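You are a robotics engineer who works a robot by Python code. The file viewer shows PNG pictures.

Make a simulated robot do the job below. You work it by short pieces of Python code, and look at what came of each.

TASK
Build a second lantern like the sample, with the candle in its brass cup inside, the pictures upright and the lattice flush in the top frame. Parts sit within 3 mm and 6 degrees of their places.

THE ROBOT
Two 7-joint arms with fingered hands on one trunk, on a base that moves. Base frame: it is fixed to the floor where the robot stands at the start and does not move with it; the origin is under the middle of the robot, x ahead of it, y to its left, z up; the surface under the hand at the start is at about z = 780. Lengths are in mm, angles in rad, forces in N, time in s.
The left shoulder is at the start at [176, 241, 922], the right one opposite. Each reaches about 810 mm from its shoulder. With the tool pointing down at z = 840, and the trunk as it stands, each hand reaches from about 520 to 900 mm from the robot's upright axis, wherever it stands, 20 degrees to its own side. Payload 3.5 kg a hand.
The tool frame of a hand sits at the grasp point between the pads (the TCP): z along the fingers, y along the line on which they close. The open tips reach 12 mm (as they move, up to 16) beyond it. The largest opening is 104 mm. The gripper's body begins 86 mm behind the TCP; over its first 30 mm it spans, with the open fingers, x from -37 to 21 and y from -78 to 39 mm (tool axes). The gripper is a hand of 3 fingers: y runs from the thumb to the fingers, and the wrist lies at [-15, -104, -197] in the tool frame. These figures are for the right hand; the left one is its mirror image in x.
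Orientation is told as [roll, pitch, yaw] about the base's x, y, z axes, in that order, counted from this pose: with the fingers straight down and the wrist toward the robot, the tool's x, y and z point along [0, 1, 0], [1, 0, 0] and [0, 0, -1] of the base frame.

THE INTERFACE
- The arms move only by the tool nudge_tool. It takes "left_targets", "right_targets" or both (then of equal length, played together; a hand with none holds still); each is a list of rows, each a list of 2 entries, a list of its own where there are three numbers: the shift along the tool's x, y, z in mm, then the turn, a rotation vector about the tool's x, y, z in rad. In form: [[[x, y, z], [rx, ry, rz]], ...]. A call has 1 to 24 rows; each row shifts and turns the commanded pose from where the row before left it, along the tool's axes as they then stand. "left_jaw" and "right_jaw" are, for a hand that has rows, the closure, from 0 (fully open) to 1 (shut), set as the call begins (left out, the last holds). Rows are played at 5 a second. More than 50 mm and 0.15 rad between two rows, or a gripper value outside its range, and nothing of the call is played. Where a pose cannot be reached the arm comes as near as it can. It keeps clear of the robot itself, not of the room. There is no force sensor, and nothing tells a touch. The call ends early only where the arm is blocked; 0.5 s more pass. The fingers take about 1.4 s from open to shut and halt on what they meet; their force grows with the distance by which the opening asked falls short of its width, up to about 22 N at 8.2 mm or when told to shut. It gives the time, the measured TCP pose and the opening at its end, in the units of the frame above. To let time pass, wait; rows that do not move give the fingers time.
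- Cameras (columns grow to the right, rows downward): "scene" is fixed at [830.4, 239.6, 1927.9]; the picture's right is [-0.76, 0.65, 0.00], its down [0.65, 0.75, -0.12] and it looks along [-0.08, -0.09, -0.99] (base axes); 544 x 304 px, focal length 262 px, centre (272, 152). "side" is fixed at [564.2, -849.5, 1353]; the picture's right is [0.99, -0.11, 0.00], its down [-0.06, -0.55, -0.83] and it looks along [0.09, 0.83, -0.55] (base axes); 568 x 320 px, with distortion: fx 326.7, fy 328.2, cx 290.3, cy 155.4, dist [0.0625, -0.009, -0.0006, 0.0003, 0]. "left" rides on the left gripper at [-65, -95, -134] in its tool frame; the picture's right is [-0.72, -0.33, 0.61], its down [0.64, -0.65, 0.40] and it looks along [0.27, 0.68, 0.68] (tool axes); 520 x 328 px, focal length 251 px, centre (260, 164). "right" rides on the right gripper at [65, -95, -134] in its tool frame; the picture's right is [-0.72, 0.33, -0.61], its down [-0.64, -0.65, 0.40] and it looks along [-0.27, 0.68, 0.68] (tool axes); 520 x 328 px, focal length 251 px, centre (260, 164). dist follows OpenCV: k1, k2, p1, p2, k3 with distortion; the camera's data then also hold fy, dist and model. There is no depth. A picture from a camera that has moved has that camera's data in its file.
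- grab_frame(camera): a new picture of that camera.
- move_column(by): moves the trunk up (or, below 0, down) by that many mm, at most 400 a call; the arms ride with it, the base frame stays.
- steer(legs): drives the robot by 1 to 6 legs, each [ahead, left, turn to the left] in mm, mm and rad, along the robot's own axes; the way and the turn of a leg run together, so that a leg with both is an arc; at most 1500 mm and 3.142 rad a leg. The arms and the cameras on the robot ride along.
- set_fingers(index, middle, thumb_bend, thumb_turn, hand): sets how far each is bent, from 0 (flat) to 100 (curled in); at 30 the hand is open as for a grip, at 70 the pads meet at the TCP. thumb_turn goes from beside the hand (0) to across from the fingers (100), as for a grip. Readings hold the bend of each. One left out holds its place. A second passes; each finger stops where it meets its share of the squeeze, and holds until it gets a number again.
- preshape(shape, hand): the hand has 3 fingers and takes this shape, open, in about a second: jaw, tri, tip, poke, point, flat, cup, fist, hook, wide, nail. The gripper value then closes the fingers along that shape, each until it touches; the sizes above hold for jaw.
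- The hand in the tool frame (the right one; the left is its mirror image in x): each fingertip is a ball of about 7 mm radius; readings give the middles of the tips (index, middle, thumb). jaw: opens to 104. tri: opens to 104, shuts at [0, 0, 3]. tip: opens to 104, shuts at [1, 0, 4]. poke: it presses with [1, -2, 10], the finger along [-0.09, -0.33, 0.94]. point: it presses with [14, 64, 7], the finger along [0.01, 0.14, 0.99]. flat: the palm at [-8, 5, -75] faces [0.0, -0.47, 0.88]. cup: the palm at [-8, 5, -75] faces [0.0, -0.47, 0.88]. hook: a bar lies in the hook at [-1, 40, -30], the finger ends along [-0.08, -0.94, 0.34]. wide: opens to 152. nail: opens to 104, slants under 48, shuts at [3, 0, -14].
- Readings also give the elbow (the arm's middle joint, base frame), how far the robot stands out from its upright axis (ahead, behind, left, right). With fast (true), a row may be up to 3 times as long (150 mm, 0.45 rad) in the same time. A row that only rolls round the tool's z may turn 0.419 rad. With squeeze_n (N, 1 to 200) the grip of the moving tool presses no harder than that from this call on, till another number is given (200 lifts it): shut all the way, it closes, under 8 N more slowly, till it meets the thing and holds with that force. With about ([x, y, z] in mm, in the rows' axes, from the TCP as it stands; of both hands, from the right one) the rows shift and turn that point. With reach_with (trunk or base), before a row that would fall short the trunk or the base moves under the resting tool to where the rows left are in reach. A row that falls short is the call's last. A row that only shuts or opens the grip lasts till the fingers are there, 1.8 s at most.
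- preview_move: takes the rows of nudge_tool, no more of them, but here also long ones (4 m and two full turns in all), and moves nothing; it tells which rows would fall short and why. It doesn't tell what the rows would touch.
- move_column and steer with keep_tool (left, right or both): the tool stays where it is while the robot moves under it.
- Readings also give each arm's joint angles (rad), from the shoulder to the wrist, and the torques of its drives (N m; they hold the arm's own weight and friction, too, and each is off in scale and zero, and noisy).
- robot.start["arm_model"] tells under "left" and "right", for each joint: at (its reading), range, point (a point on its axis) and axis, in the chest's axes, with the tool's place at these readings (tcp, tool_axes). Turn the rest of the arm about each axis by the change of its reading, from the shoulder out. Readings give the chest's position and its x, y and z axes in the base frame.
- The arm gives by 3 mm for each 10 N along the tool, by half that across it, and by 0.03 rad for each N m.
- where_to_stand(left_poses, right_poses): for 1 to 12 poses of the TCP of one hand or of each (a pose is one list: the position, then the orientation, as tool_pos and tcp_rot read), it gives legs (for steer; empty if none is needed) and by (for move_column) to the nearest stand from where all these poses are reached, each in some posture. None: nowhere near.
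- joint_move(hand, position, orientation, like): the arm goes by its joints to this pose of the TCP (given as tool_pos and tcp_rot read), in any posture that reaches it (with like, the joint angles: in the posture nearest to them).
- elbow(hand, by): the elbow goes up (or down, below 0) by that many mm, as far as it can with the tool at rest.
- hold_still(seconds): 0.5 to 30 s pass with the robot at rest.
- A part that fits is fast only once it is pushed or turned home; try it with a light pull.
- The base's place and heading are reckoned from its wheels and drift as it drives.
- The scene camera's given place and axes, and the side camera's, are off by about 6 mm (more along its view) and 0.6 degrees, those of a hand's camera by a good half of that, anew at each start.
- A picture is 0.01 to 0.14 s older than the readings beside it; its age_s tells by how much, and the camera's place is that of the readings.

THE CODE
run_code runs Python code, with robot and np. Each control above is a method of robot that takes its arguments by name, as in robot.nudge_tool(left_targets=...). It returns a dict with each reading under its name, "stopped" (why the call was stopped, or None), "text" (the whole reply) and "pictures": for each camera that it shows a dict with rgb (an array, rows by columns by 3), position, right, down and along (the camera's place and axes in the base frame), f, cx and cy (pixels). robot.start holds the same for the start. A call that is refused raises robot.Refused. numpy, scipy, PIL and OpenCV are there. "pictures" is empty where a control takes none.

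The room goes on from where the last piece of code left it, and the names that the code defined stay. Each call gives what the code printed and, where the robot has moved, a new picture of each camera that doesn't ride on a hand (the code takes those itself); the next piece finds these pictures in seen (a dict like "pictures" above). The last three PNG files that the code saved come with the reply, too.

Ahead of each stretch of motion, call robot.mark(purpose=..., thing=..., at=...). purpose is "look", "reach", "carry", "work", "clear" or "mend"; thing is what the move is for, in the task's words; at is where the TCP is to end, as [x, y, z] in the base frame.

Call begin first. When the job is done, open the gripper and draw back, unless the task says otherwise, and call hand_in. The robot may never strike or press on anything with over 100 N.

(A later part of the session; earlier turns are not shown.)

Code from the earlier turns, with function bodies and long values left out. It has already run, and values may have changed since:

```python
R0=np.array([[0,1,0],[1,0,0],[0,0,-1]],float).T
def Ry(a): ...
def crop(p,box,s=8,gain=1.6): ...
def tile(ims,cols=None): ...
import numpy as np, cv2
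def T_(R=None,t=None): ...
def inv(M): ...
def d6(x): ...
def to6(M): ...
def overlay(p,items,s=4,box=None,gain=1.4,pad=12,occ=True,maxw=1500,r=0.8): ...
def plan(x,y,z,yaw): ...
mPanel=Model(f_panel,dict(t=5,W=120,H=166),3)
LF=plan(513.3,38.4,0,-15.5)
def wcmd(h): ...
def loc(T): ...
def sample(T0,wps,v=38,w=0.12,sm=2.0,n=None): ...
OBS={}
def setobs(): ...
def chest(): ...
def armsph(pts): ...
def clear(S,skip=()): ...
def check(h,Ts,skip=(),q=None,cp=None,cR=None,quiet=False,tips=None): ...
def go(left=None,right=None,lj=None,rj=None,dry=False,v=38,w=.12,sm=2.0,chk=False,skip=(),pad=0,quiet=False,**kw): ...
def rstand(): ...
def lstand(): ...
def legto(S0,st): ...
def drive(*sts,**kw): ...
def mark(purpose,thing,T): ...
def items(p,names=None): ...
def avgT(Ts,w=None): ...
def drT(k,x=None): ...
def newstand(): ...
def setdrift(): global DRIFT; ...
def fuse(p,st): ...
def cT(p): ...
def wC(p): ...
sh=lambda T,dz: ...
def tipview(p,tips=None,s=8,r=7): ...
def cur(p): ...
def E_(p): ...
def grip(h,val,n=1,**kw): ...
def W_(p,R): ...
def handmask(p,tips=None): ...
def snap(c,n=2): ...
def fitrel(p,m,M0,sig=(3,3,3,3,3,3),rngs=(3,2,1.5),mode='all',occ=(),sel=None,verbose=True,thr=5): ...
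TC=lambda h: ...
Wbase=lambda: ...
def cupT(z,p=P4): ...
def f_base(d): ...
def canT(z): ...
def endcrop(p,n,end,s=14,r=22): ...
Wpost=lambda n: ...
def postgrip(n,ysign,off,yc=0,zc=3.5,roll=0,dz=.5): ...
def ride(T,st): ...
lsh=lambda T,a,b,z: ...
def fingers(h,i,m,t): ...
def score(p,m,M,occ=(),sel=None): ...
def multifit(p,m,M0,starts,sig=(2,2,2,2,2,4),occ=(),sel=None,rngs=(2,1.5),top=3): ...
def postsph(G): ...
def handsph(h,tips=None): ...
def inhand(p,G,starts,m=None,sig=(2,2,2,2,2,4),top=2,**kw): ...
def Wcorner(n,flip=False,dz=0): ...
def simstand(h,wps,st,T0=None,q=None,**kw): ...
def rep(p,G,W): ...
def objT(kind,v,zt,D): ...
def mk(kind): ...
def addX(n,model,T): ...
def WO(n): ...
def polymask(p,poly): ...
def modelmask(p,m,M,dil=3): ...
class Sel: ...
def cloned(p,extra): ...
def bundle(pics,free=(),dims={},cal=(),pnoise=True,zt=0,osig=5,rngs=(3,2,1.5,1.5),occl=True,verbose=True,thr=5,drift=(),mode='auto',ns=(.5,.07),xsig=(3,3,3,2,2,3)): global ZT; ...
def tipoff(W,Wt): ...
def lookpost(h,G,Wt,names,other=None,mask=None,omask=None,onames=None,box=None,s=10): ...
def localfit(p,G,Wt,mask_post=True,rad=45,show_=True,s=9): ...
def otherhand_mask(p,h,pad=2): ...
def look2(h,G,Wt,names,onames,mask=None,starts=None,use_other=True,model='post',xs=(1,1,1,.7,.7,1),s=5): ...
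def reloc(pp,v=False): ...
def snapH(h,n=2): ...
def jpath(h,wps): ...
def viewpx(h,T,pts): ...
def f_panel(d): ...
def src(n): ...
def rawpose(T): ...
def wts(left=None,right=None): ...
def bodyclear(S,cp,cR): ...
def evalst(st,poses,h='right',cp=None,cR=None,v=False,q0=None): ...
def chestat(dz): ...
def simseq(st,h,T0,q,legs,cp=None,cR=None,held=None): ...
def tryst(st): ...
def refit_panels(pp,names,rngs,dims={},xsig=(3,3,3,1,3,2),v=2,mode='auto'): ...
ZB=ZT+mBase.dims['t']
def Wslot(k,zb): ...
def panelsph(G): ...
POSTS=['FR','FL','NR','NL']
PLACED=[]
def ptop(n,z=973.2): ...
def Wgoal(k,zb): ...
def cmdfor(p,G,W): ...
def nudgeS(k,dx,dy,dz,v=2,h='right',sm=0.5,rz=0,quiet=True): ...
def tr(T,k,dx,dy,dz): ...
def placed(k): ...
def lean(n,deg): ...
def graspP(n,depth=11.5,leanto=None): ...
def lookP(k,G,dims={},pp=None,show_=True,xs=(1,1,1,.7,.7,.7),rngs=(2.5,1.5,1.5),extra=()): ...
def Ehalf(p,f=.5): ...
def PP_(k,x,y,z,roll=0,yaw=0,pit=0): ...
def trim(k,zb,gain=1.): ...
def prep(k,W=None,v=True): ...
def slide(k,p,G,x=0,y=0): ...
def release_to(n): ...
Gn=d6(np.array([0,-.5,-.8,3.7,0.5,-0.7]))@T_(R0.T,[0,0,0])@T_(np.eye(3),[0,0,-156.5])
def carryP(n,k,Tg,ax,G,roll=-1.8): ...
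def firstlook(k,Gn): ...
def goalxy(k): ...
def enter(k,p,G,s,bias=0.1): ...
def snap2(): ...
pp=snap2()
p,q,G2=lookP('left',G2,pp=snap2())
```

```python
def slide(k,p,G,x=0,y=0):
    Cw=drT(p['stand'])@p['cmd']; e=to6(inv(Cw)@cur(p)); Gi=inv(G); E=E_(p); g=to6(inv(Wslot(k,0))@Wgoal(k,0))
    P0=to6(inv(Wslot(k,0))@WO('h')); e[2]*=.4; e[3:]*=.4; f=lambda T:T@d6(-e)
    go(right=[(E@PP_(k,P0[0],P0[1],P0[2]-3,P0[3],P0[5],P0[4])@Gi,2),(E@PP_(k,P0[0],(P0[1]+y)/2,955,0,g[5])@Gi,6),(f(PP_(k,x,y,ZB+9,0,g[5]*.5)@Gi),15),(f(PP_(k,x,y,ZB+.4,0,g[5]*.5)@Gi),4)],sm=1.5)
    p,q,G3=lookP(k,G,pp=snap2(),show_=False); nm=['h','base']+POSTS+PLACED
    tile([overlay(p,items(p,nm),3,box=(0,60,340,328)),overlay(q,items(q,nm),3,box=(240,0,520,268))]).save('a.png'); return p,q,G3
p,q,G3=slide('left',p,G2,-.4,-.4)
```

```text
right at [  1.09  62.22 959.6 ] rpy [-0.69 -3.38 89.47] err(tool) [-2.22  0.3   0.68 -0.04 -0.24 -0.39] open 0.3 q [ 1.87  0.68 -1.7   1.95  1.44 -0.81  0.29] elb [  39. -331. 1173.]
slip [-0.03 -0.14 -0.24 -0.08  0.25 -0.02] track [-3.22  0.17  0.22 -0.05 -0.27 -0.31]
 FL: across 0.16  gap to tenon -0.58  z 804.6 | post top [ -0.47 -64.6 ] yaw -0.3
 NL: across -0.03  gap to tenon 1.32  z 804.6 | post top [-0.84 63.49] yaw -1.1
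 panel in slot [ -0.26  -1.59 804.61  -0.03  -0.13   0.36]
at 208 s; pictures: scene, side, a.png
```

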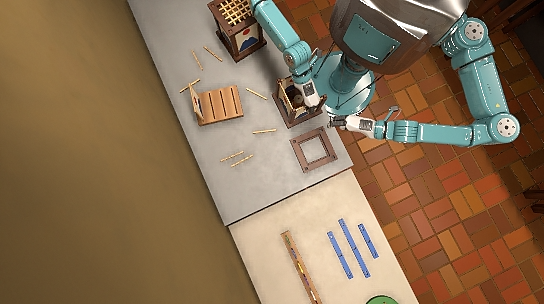

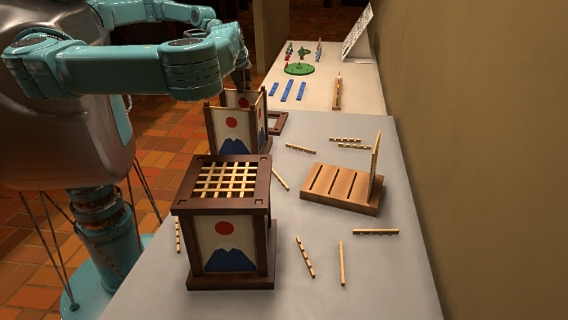

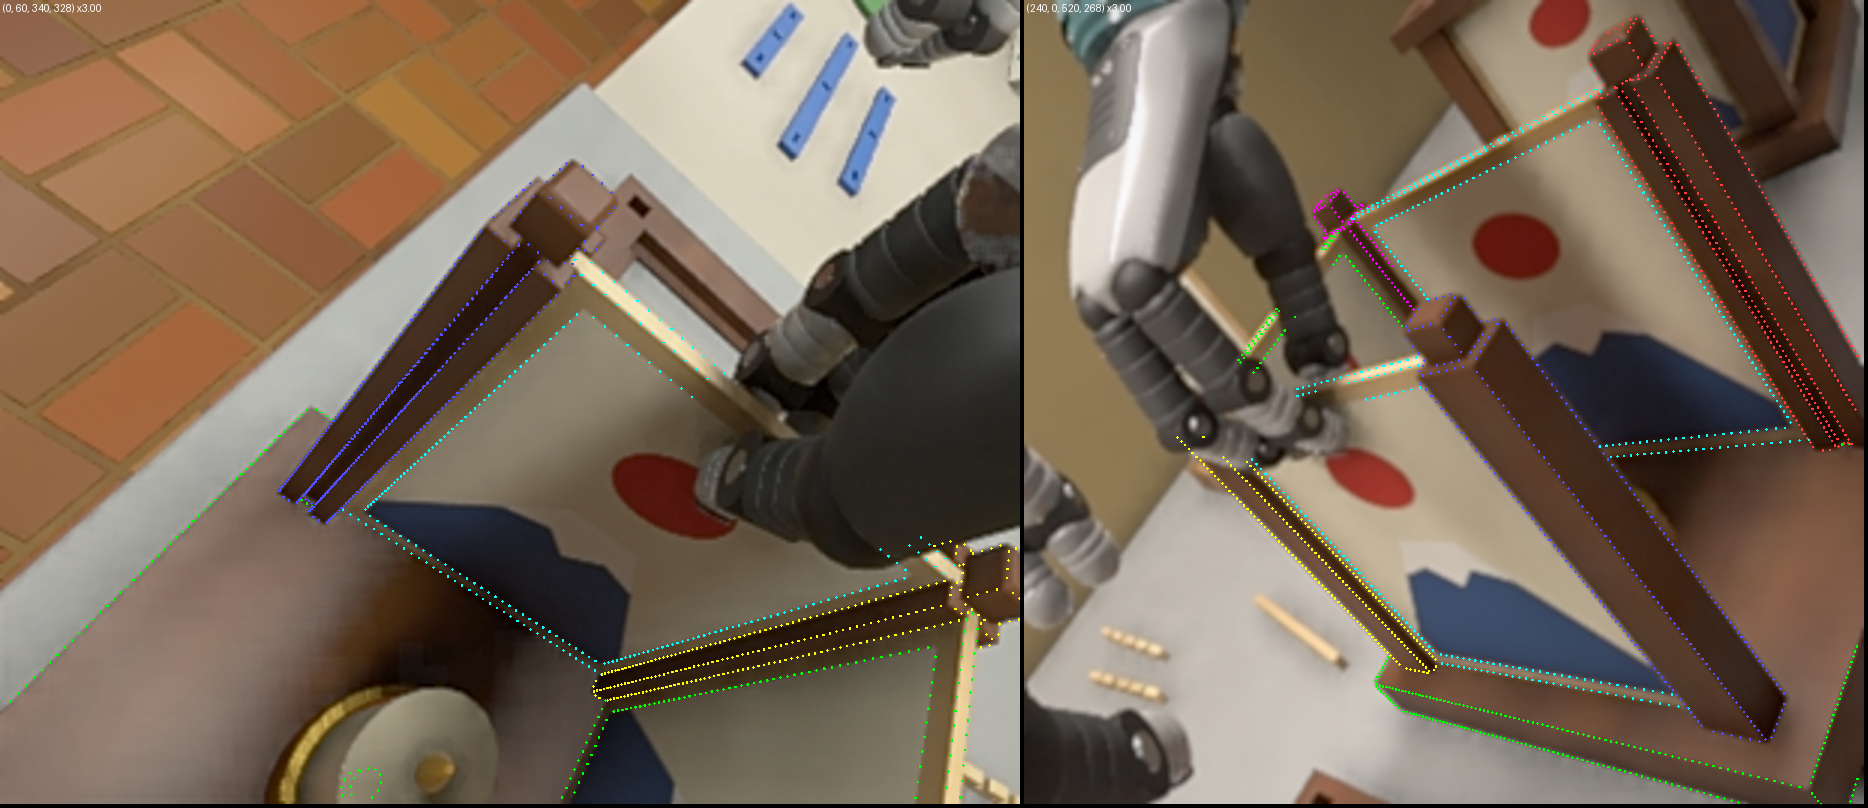

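```python
placed('left')
Tn=PP_('near',0,-3,995,-1.8)@inv(Gn); Te=Wslot('near',ZB)@inv(Gn)
go(right=[sh(wcmd('right'),200),Tn,Te],dry=True)
addX('p4','panel',LF@plan(396.6,-153.6,787.4,-11.62)@T_(Ry(2.15),[0,0,0])); OBS['p4']=(WO('p4')@T_(np.eye(3),[0,0,84]),[2,58,84])
Tg,ax=graspP('p4'); go(right=[sh(wcmd('right'),62),sh(Tg,55),Tg],dry=True)
print(evalst(lstand(),[('hover',Tn),('end',Te)],v=True,q0=[2.4,.4,-1.8,1.9,1.6,-1.6,2]))
```

```text
right 26 rows ikerr 0 margin (np.float64(0.28), 4, 24) q [ 2.34  0.12 -2.01  2.24  1.43 -1.53  2.55] elb [ -30. -192. 1302.] {('Pleft', 'hand'): (-5, 0, 12)}
arm-arm 57.0
every row is in reach
right 20 rows ikerr 0 margin (np.float64(0.52), 4, 18) q [ 1.78  0.49 -1.71  0.56  1.18 -1.07  0.92] elb [  40. -273. 1148.] {('Pleft', 'hand'): (-5, 0, 12), ('FL', 'hand'): (26, 3, 16), ('p4', 'hand'): (-6, 18, 12)}
arm-arm 57.0
every row is in reach
hover    e 0 m 0.29 j6 body 7 obs 254 [ 2.66  0.26 -1.76  1.97  1.82 -1.72  2.05] elb [ -76. -261. 1380.]
end      e 0 m 0.28 j4 body 25 obs 161 [ 2.29  0.14 -2.    2.24  1.4  -1.57  2.54] elb [ -24. -194. 1294.]
(np.float64(4.443544803847546e-13), np.float64(0.27759941017990863), np.float64(7.250553801750115), np.float64(160.90170913186878))
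at 208 s; pictures: scene, side
```

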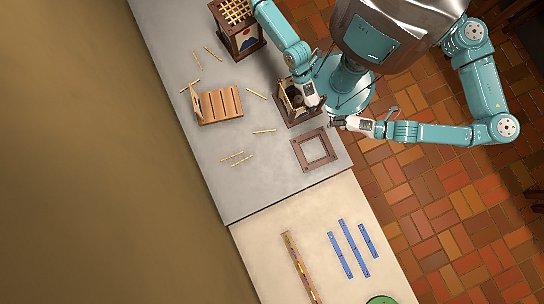

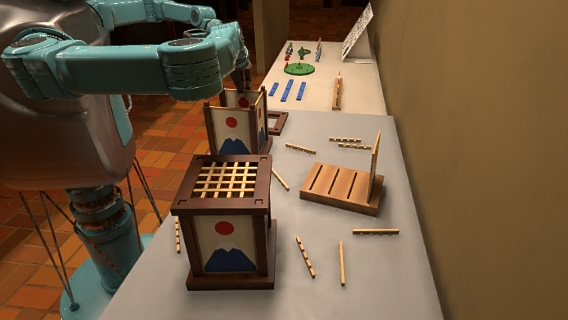

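```python
R4,Tg,ax=release_to('p4')
```

```text
right at [  0.59  61.03 960.  ] rpy [-0.69 -3.32 89.47] err(tool) [-1.75 -0.86  0.2   0.02 -0.24 -0.39] open 15.5 q [ 1.87  0.68 -1.7   1.95  1.44 -0.81  0.29] elb [  39. -330. 1170.]
tips [  5.7  14.4   3.6 -11.1  15.3   4.    0.  -16.2   3.4] bend [64.0, 64.0, 64.0, 100.0]
right 19 rows ikerr 0 margin (np.float64(0.48), 4, 18) q [ 1.87  0.46 -1.7   0.51  1.21 -1.15  0.84] elb [  38. -268. 1175.] {('Pleft', 'hand'): (3, 0, 12), ('FL', 'hand'): (23, 4, 16)}
right at [ 400.96 -155.71  998.9 ] rpy [ -0.    -1.26 -11.55] err(tool) [-1.19  1.55  0.01  0.09  0.   -0.07] open 15.7 q [ 1.89  0.46 -1.77  0.51  1.27 -1.14  0.84] elb [  35. -265. 1175.]
{'FR': [64.8, -64.3], 'FL': [64.6, 63.3], 'NR': [-63.2, -64.7], 'NL': [-63.2, 62.8]}
at 213 s; pictures: scene, side, a.png
```

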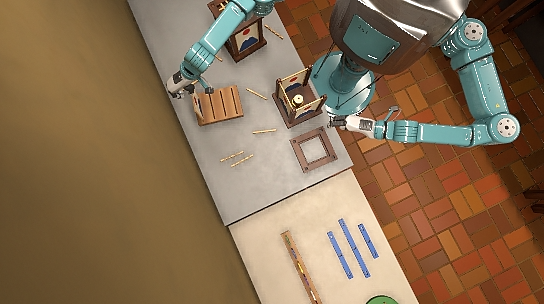

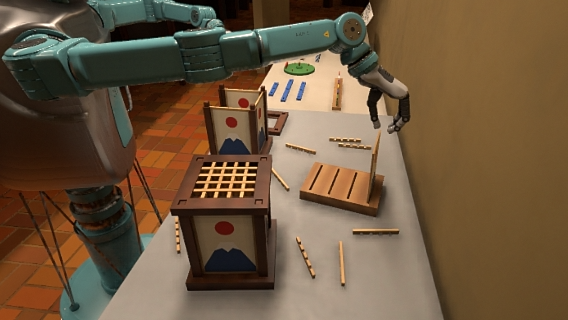

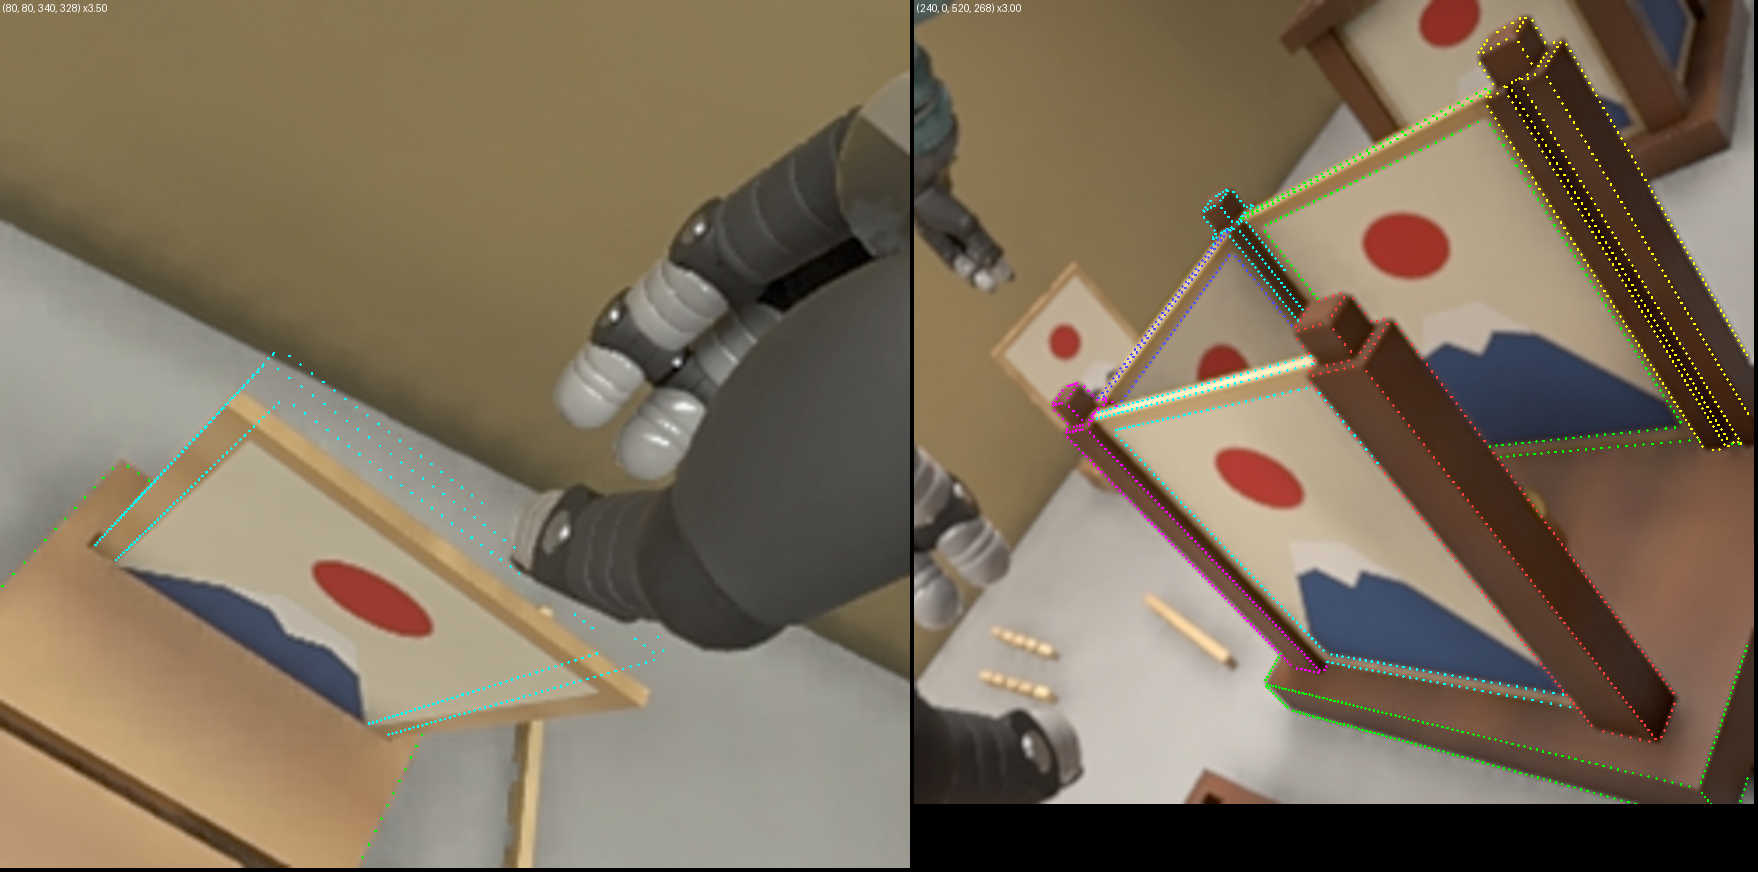

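```python
addX('p4','panel',LF@plan(396.9,-153.6,787.4,-11.62)@T_(Ry(-2.3),[0,0,0]))
bundle([(R4,['p4','rack'])],free=['p4'],xsig=(.7,.7,.5,.3,.5,.3),rngs=(2,1.5),verbose=2); print(to6(loc(WO('p4'))))
overlay(R4,items(R4,['p4','rack']),3.5,box=(80,150,340,328)).save('a.png')
OBS['p4']=(WO('p4')@T_(np.eye(3),[0,0,84]),[2,58,84])
Tg,ax=graspP('p4'); print(to6(loc(Tg)))
mark('reach','picture panel',Tg)
go(right=[(sh(Tg,25),20),(Tg,12)])
R4b=snap('right',2); crop(R4b,(80,100,340,328),3).save('b.png')
```

```text
fit 458:0.10 44:0.05
p4 [ 0.01 -0.11 -0.35 -0.08  0.01  0.05]±[0.45 0.23 0.38]; ('n', 0) [ 0.02 -0.06 -0.43 -0.01 -0.02  0.  ]
[ 396.91 -153.71  787.06   -0.31   -2.28  -11.57]
[ 390.77 -152.45  943.43  136.58  111.35    4.66]
right at [ 391.66 -153.36  944.6 ] rpy [  0.23  -4.98 -11.66] err(tool) [-0.71  1.15 -1.08 -0.19  0.23  0.04] open 15.7 q [ 1.83  0.58 -1.85  0.79  1.14 -1.05  1.12] elb [  41. -301. 1160.]
at 215 s; pictures: scene, side, a.png, b.png
```

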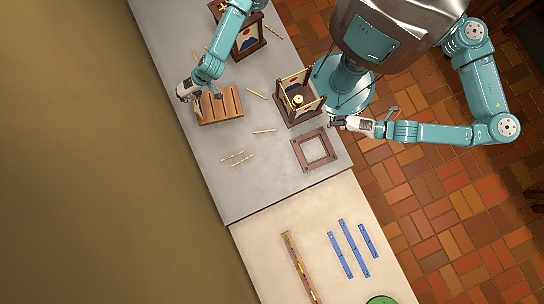

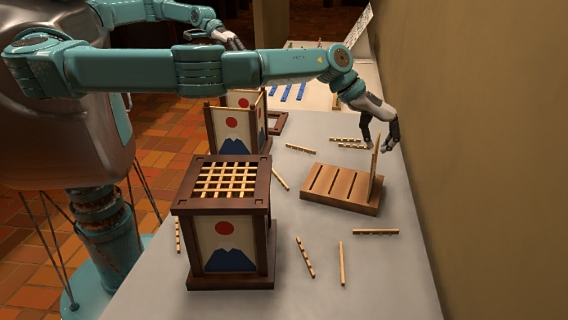

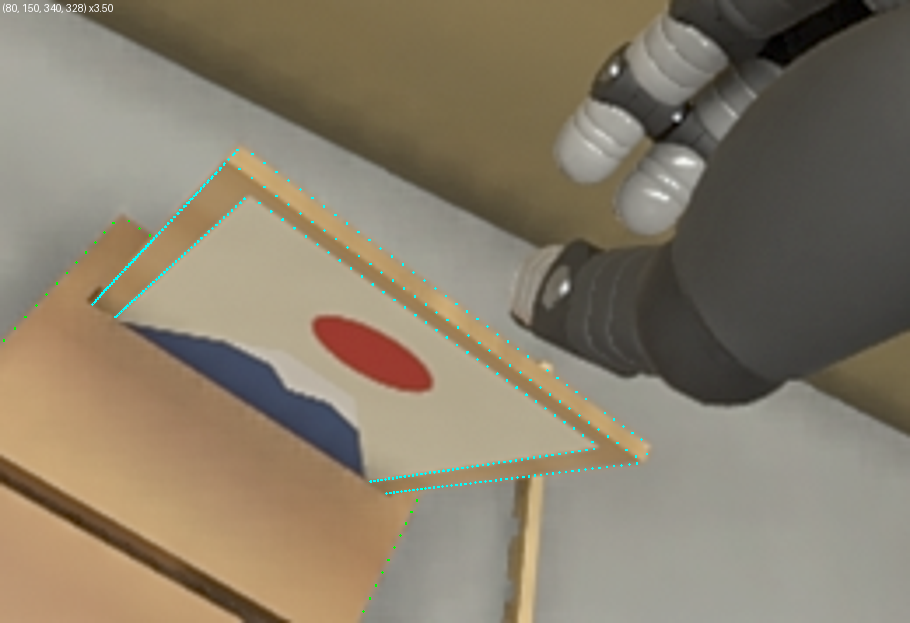

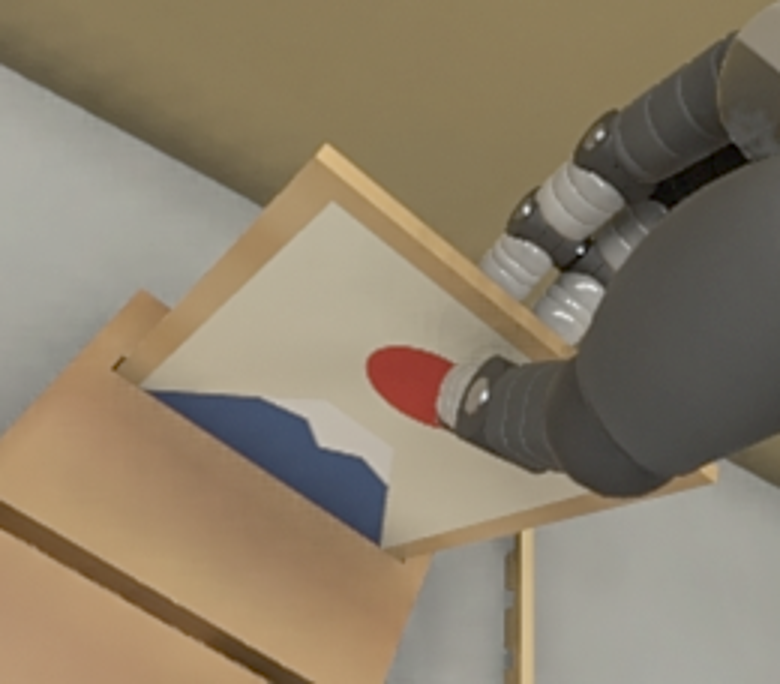

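```python
grip('right',1.0,squeeze_n=15)
Gn=d6(np.array([0,0,-.3,3.7,0.5,-0.9]))@T_(R0.T,[0,0,0])@T_(np.eye(3),[0,0,-156.5])
wps=carryP('p4','near',Tg,ax,Gn)
check('right',sample(wcmd('right'),wps))
mark('carry','picture panel',Wslot('near',ZB)@inv(Gn))
go(right=wps,pad=1)
def firstlook(k,Gn):
    p,q=snap2()
    st=[[0,0,z,rx,ry,rz] for z in(-1.5,1) for rx in(-3.5,-2.4,-1.2,0,1.2,2.4,3.5) for ry in(-1,1) for rz in(-1,1)]
    G=inhand(p,Gn,st,m=mPanel,sig=(2,2,3,2,2,2),top=2)
    r=lookP(k,G,pp=(p,q)); nm=['h','base']+POSTS+PLACED
    tile([overlay(p,items(p,nm),3,box=(60,100,340,328)),overlay(q,items(q,nm),3,box=(200,0,520,228))]).save('b.png'); return r
p,q,G1=firstlook('near',Gn)
```

```text
right at [ 391.58 -153.07  944.6 ] rpy [  0.11  -4.81 -11.55] err(tool) [-0.44  1.02 -1.09 -0.02  0.12 -0.07] open 0.3 q [ 1.83  0.58 -1.85  0.79  1.14 -1.05  1.12] elb [  41. -301. 1160.]
tips [  5.9   5.5   3.8 -10.9   5.2   4.   -0.1  -9.4   3.9] bend [70.0, 70.0, 69.0, 100.0]
right 21 rows ikerr 0 margin (np.float64(0.24), 6, 14) q [ 2.66  0.26 -1.74  1.97  1.82 -1.74  2.05] elb [ -74. -260. 1378.] {('table', 'hand'): (10, 0, 21), ('rack', 'hand'): (-20, 0, 21), ('FR', 'hand'): (22, 14, 25), ('NR', 'hand'): (10, 20, 21), ('NL', 'hand'): (7, 20, 37), ('Pright', 'hand'): (26, 20, 21), ('Pleft', 'hand'): (25, 20, 37)}
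right at [ -63.2     1.56 1149.5 ] rpy [-2.12 -3.61 -0.78] err(tool) [-0.28  0.71  1.18  0.12  0.15  0.  ] open 0.8 q [ 2.58  0.27 -1.66  1.97  1.77 -1.81  2.07] elb [ -56. -257. 1361.]
286.4 [ 1.1  -0.35 -0.45  0.24 -0.9   3.61]
286.1 [ 1.1  -0.35 -0.41  0.24 -0.9   3.6 ]
slip [-0.04  0.13  0.32  0.02 -0.    0.11] track [-0.2   0.92  1.53  0.13  0.18 -0.01]
 NR: across -4.71  gap to tenon -2.27  z 995.5 | post top [  0.71 -64.71] yaw 0.3
 NL: across 3.27  gap to tenon 3.39  z 990.9 | post top [ 0.39 63.42] yaw -1.1
 panel in slot [ -0.25  -3.47 993.17  -2.28   0.31  -3.75]
at 221 s; pictures: scene, side, a.png, b.png
```

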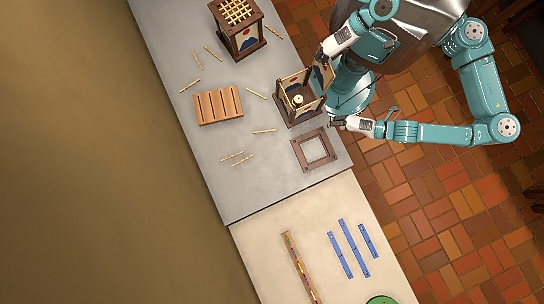

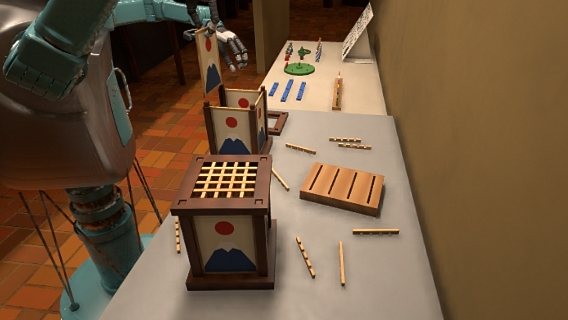

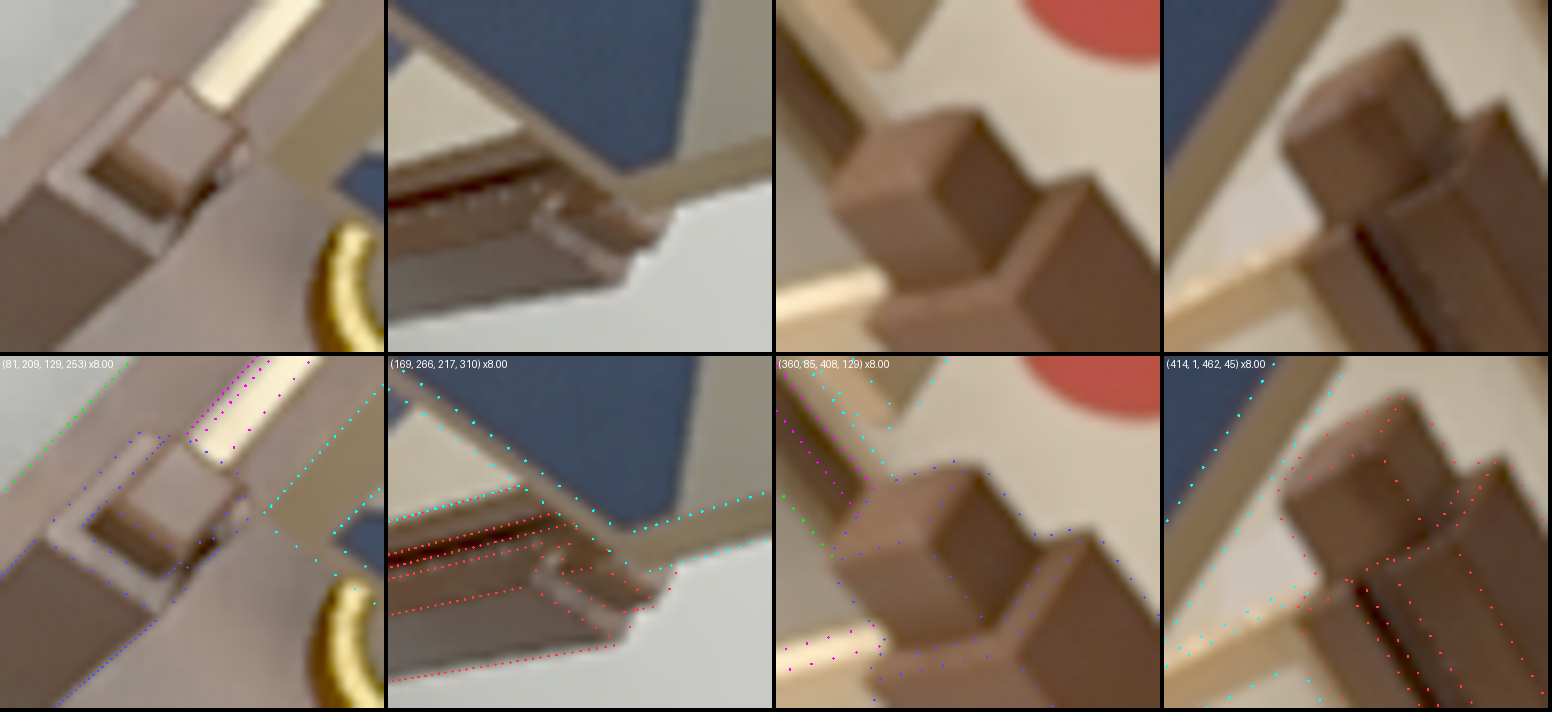

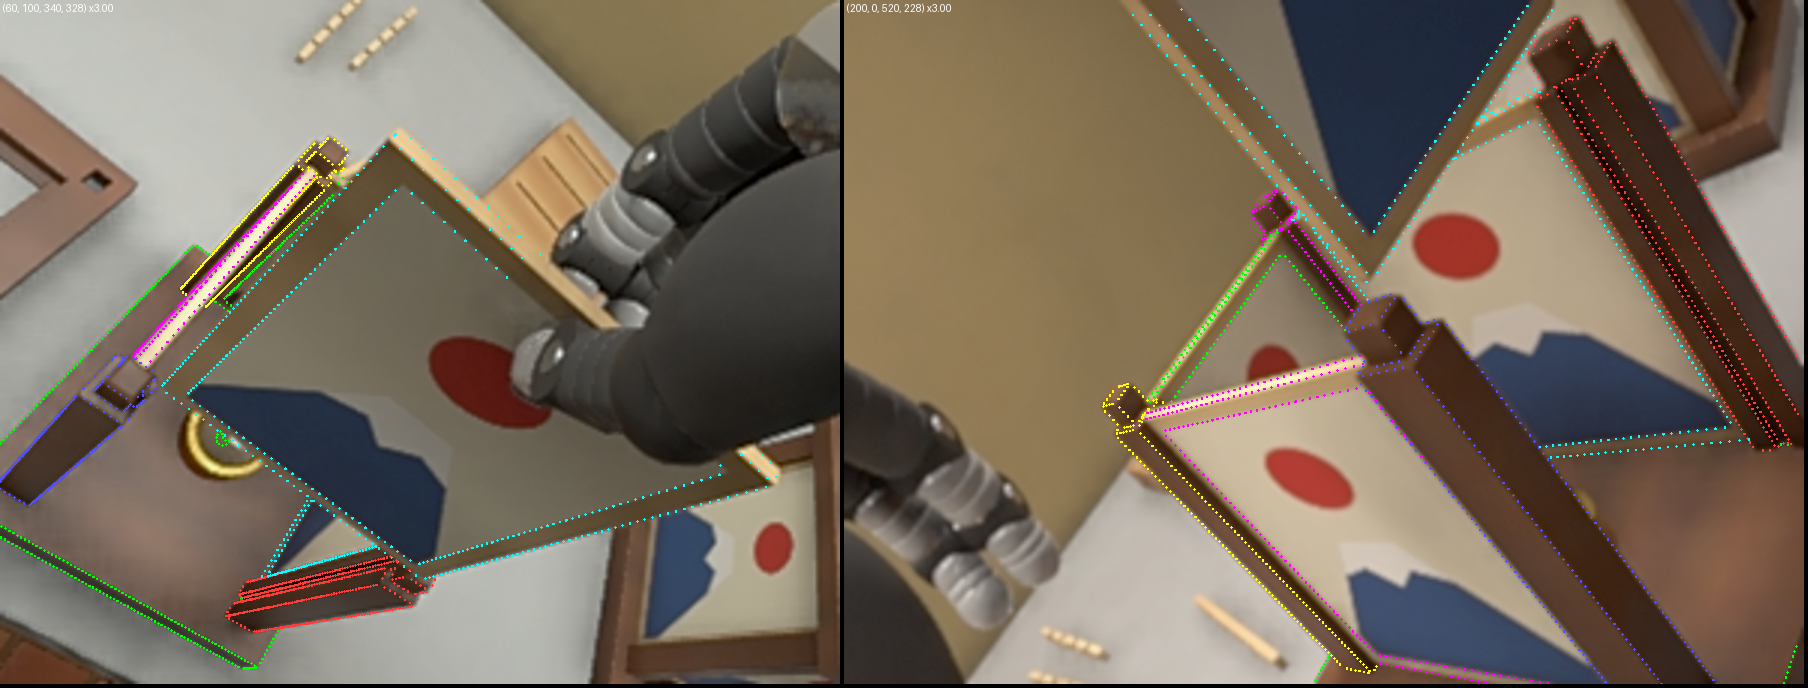

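```python
enter('near',p,G1,+1)
p,q,G2=lookP('near',G1,pp=snap2())
```

```text
goal 0.5632996376796414 -0.6424574285537616 0.19303743408334517
right at [ -63.6    -1.04 1132.9 ] rpy [-1.09 -3.9   2.89] err(tool) [-1.76  0.3   1.69  0.14 -0.29  0.19] open 0.8 q [ 2.55  0.31 -1.66  2.06  1.72 -1.77  2.08] elb [ -47. -260. 1353.]
slip [-0.01 -0.04 -0.17  0.03  0.18  0.07] track [-1.32  1.35  1.61  0.01 -0.32  0.16]
 NR: across 0.98  gap to tenon 0.00  z 978.3 | post top [  0.36 -66.18] yaw 0.6
 NL: across 1.09  gap to tenon 2.13  z 976.0 | post top [ 0.45 63.28] yaw -1.2
 panel in slot [  1.33  -2.51 977.14  -1.1   -0.1   -0.06]
at 223 s; pictures: scene, side, a.png
```

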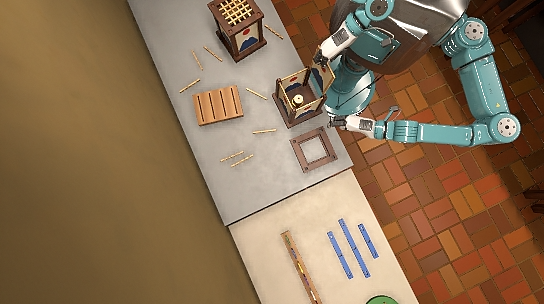

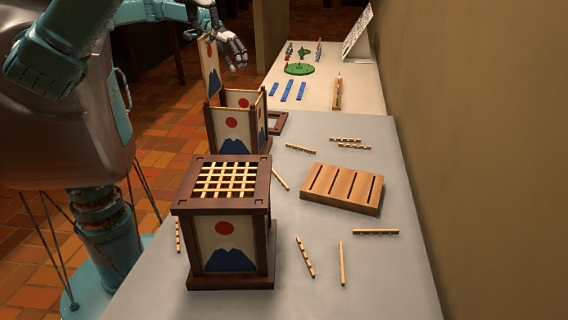

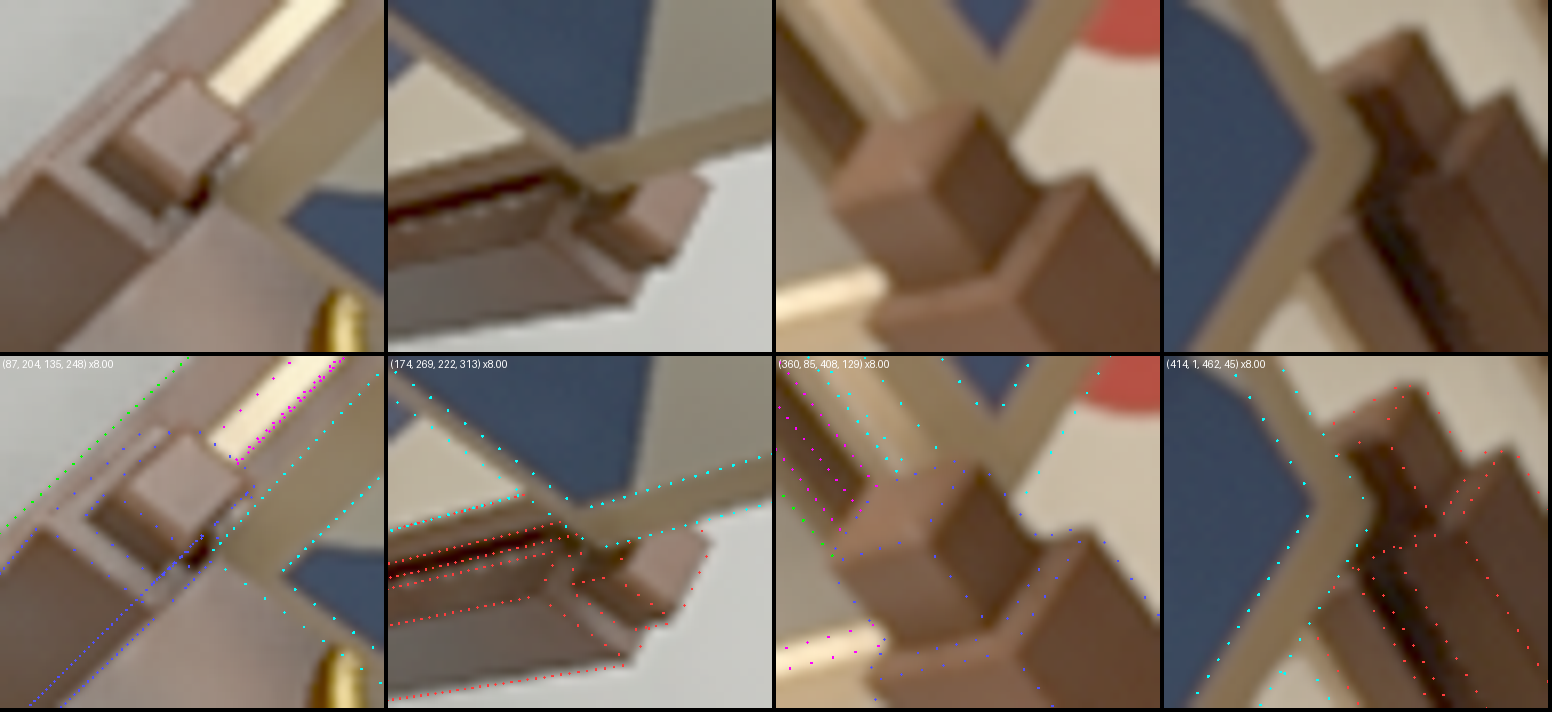

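```python
nudgeS('near',-0.95,1.7,-0.6)
p,q,G2=lookP('near',G2,pp=snap2())
```

```text
slip [ 0.03  0.06  0.2  -0.07 -0.34  0.09] track [-1.12  0.75  0.9  -0.24  0.07  0.17]
 NR: across -0.14  gap to tenon 0.83  z 978.1 | post top [  0.72 -64.9 ] yaw 0.5
 NL: across 0.64  gap to tenon 0.83  z 976.0 | post top [ 0.35 64.09] yaw -1.2
 panel in slot [  0.68  -0.41 977.02  -1.03  -0.42  -0.15]
at 224 s; pictures: scene, side, a.png
```

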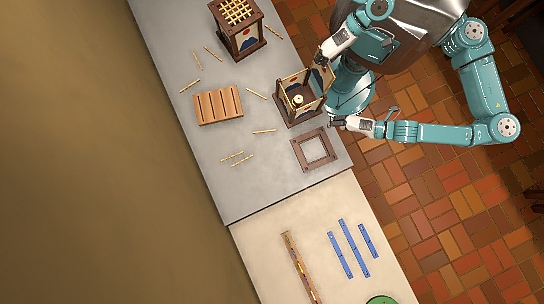

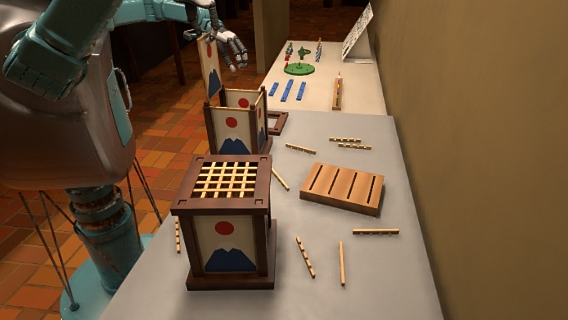

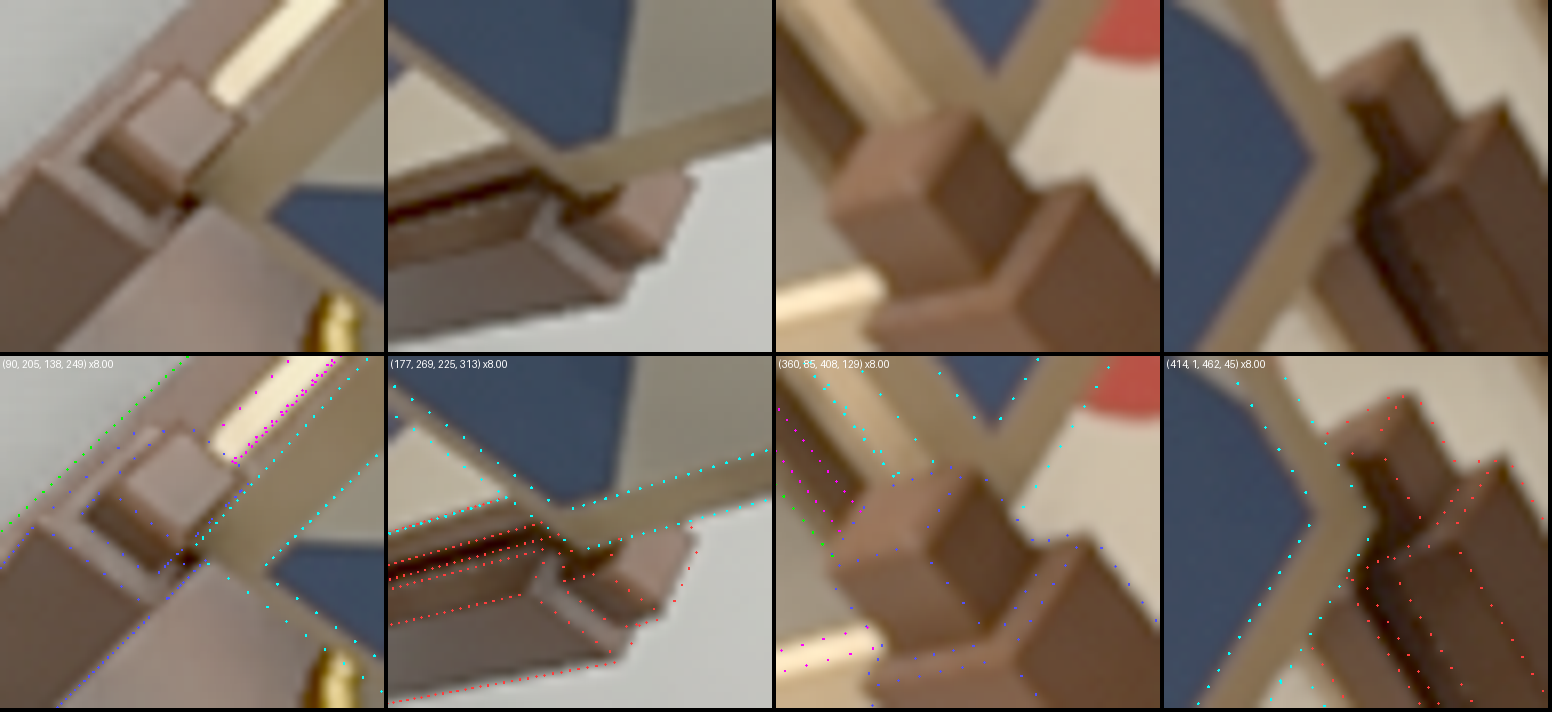

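```python
nudgeS('near',-0.2,0,-0.9,rz=0.36)
p,q,G2=lookP('near',G2,pp=snap2())
```

```text
slip [ 0.06 -0.05 -0.15  0.13 -0.06  0.04] track [-1.16  0.97  1.39 -0.25  0.08  0.13]
 NR: across -0.16  gap to tenon 0.63  z 976.9 | post top [  0.78 -64.81] yaw 0.5
 NL: across -0.14  gap to tenon 0.83  z 974.7 | post top [ 0.43 63.98] yaw -1.1
 panel in slot [  0.36  -0.52 975.79  -1.08  -0.31   0.21]
at 224 s; pictures: scene, side, a.png
```

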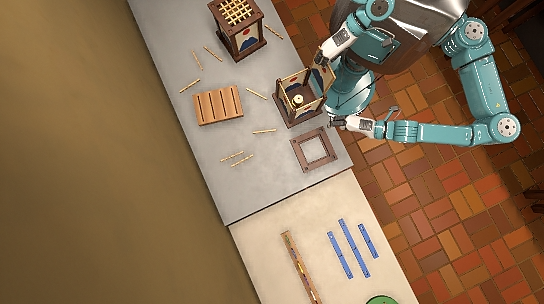

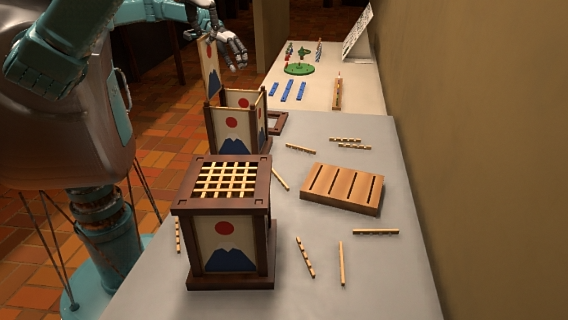

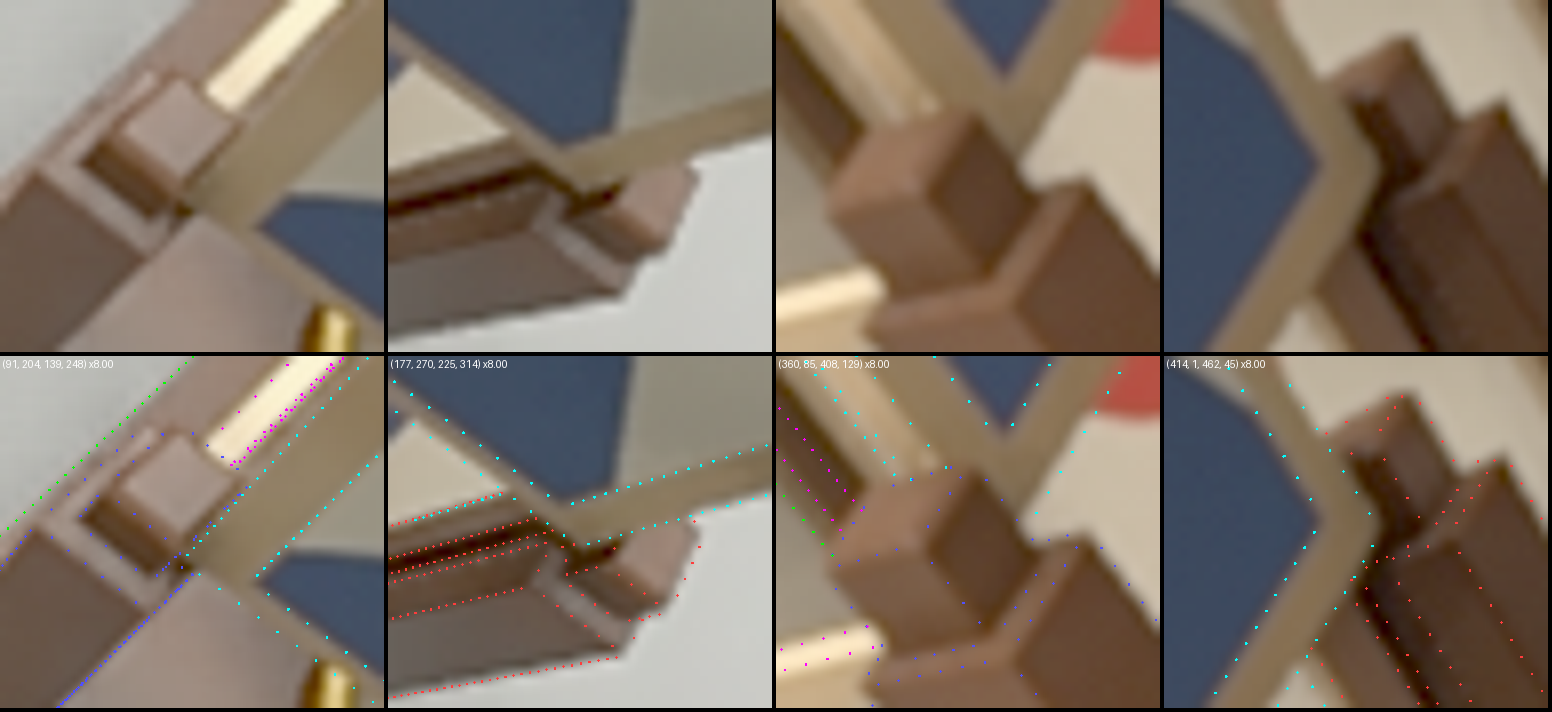

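```python
nudgeS('near',0.15,0,-2.0,v=1.0)
p,q,G3=lookP('near',G2,pp=snap2()); o=lookP.o; sl=to6(G3@inv(G2))
if o[1,2]<973.5 and abs(sl[4])<.25 and -.3<o[0,0]<.45:
    nudgeS('near',0,0,-2.2,v=1.1); p,q,G3=lookP('near',G3,pp=snap2())
G2=G3
```

```text
slip [ 0.02 -0.04 -0.    0.09 -0.19 -0.01] track [-0.1   1.23  1.35 -0.26  0.09  0.02]
 NR: across 0.14  gap to tenon 1.17  z 975.1 | post top [  0.71 -64.78] yaw 0.4
 NL: across -0.04  gap to tenon 0.77  z 972.6 | post top [ 0.36 64.5 ] yaw -1.2
 panel in slot [  0.49   0.05 973.84  -1.27  -0.24   0.31]
slip [ 0.03 -0.07 -0.15 -0.05 -0.03 -0.02] track [-0.21  1.49  1.41 -0.23  0.12  0.05]
 NR: across 0.36  gap to tenon 1.10  z 973.0 | post top [  0.73 -64.75] yaw 0.5
 NL: across 0.09  gap to tenon 0.76  z 970.5 | post top [ 0.49 64.48] yaw -1.2
 panel in slot [  0.73   0.   971.74  -1.26  -0.26   0.3 ]
at 226 s; pictures: scene, side, a.png
```

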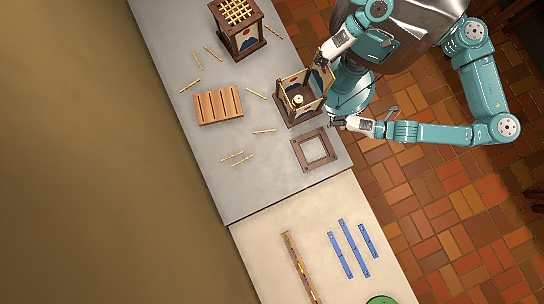

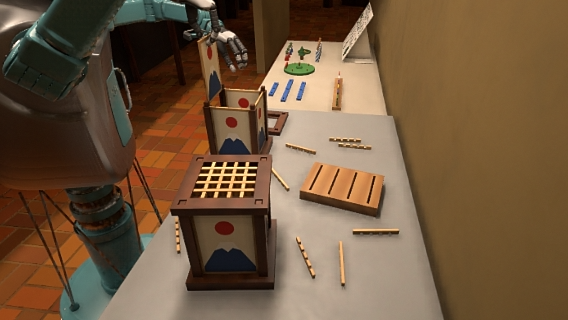

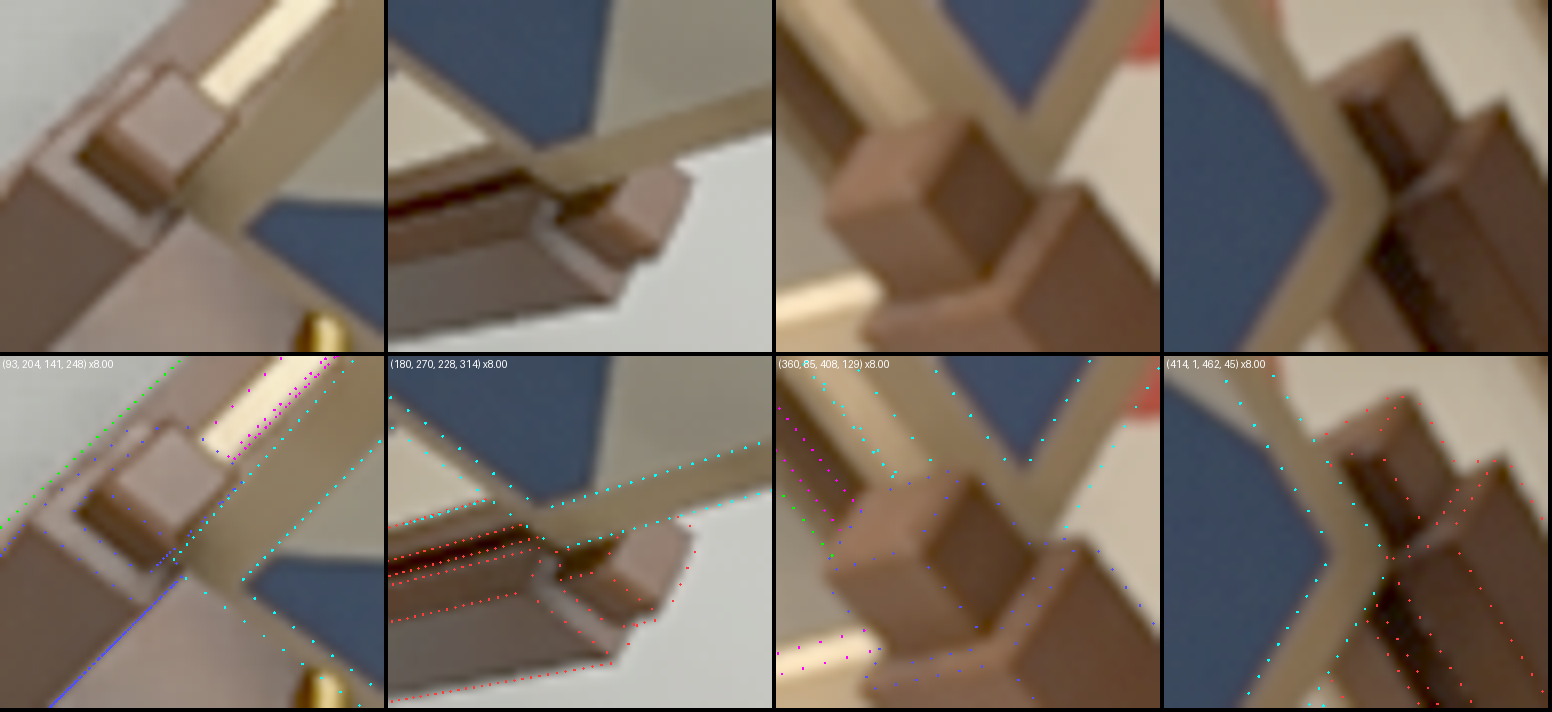

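```python
p,q,G3=slide('near',p,G2,.4,-.5)
```

```text
right at [-63.1   -3.19 962.2 ] rpy [ 0.69 -3.9   3.35] err(tool) [-1.71  1.6  -1.59  0.09  0.16 -0.27] open 0.8 q [ 2.26  0.2  -1.96  2.29  1.32 -1.6   2.5 ] elb [  -7. -206. 1282.]
slip [ 0.11 -0.72 -2.06  0.13 -0.03 -0.53] track [-1.07  2.04  0.33  0.    0.25 -0.27]
 NR: across 0.31  gap to tenon 0.04  z 806.4 | post top [  0.82 -65.03] yaw 0.7
 NL: across -1.85  gap to tenon 0.86  z 806.6 | post top [ 1.23 63.21] yaw -1.1
 panel in slot [ -0.49  -1.03 806.52   0.1    0.21   0.89]
at 229 s; pictures: scene, side, a.png
```

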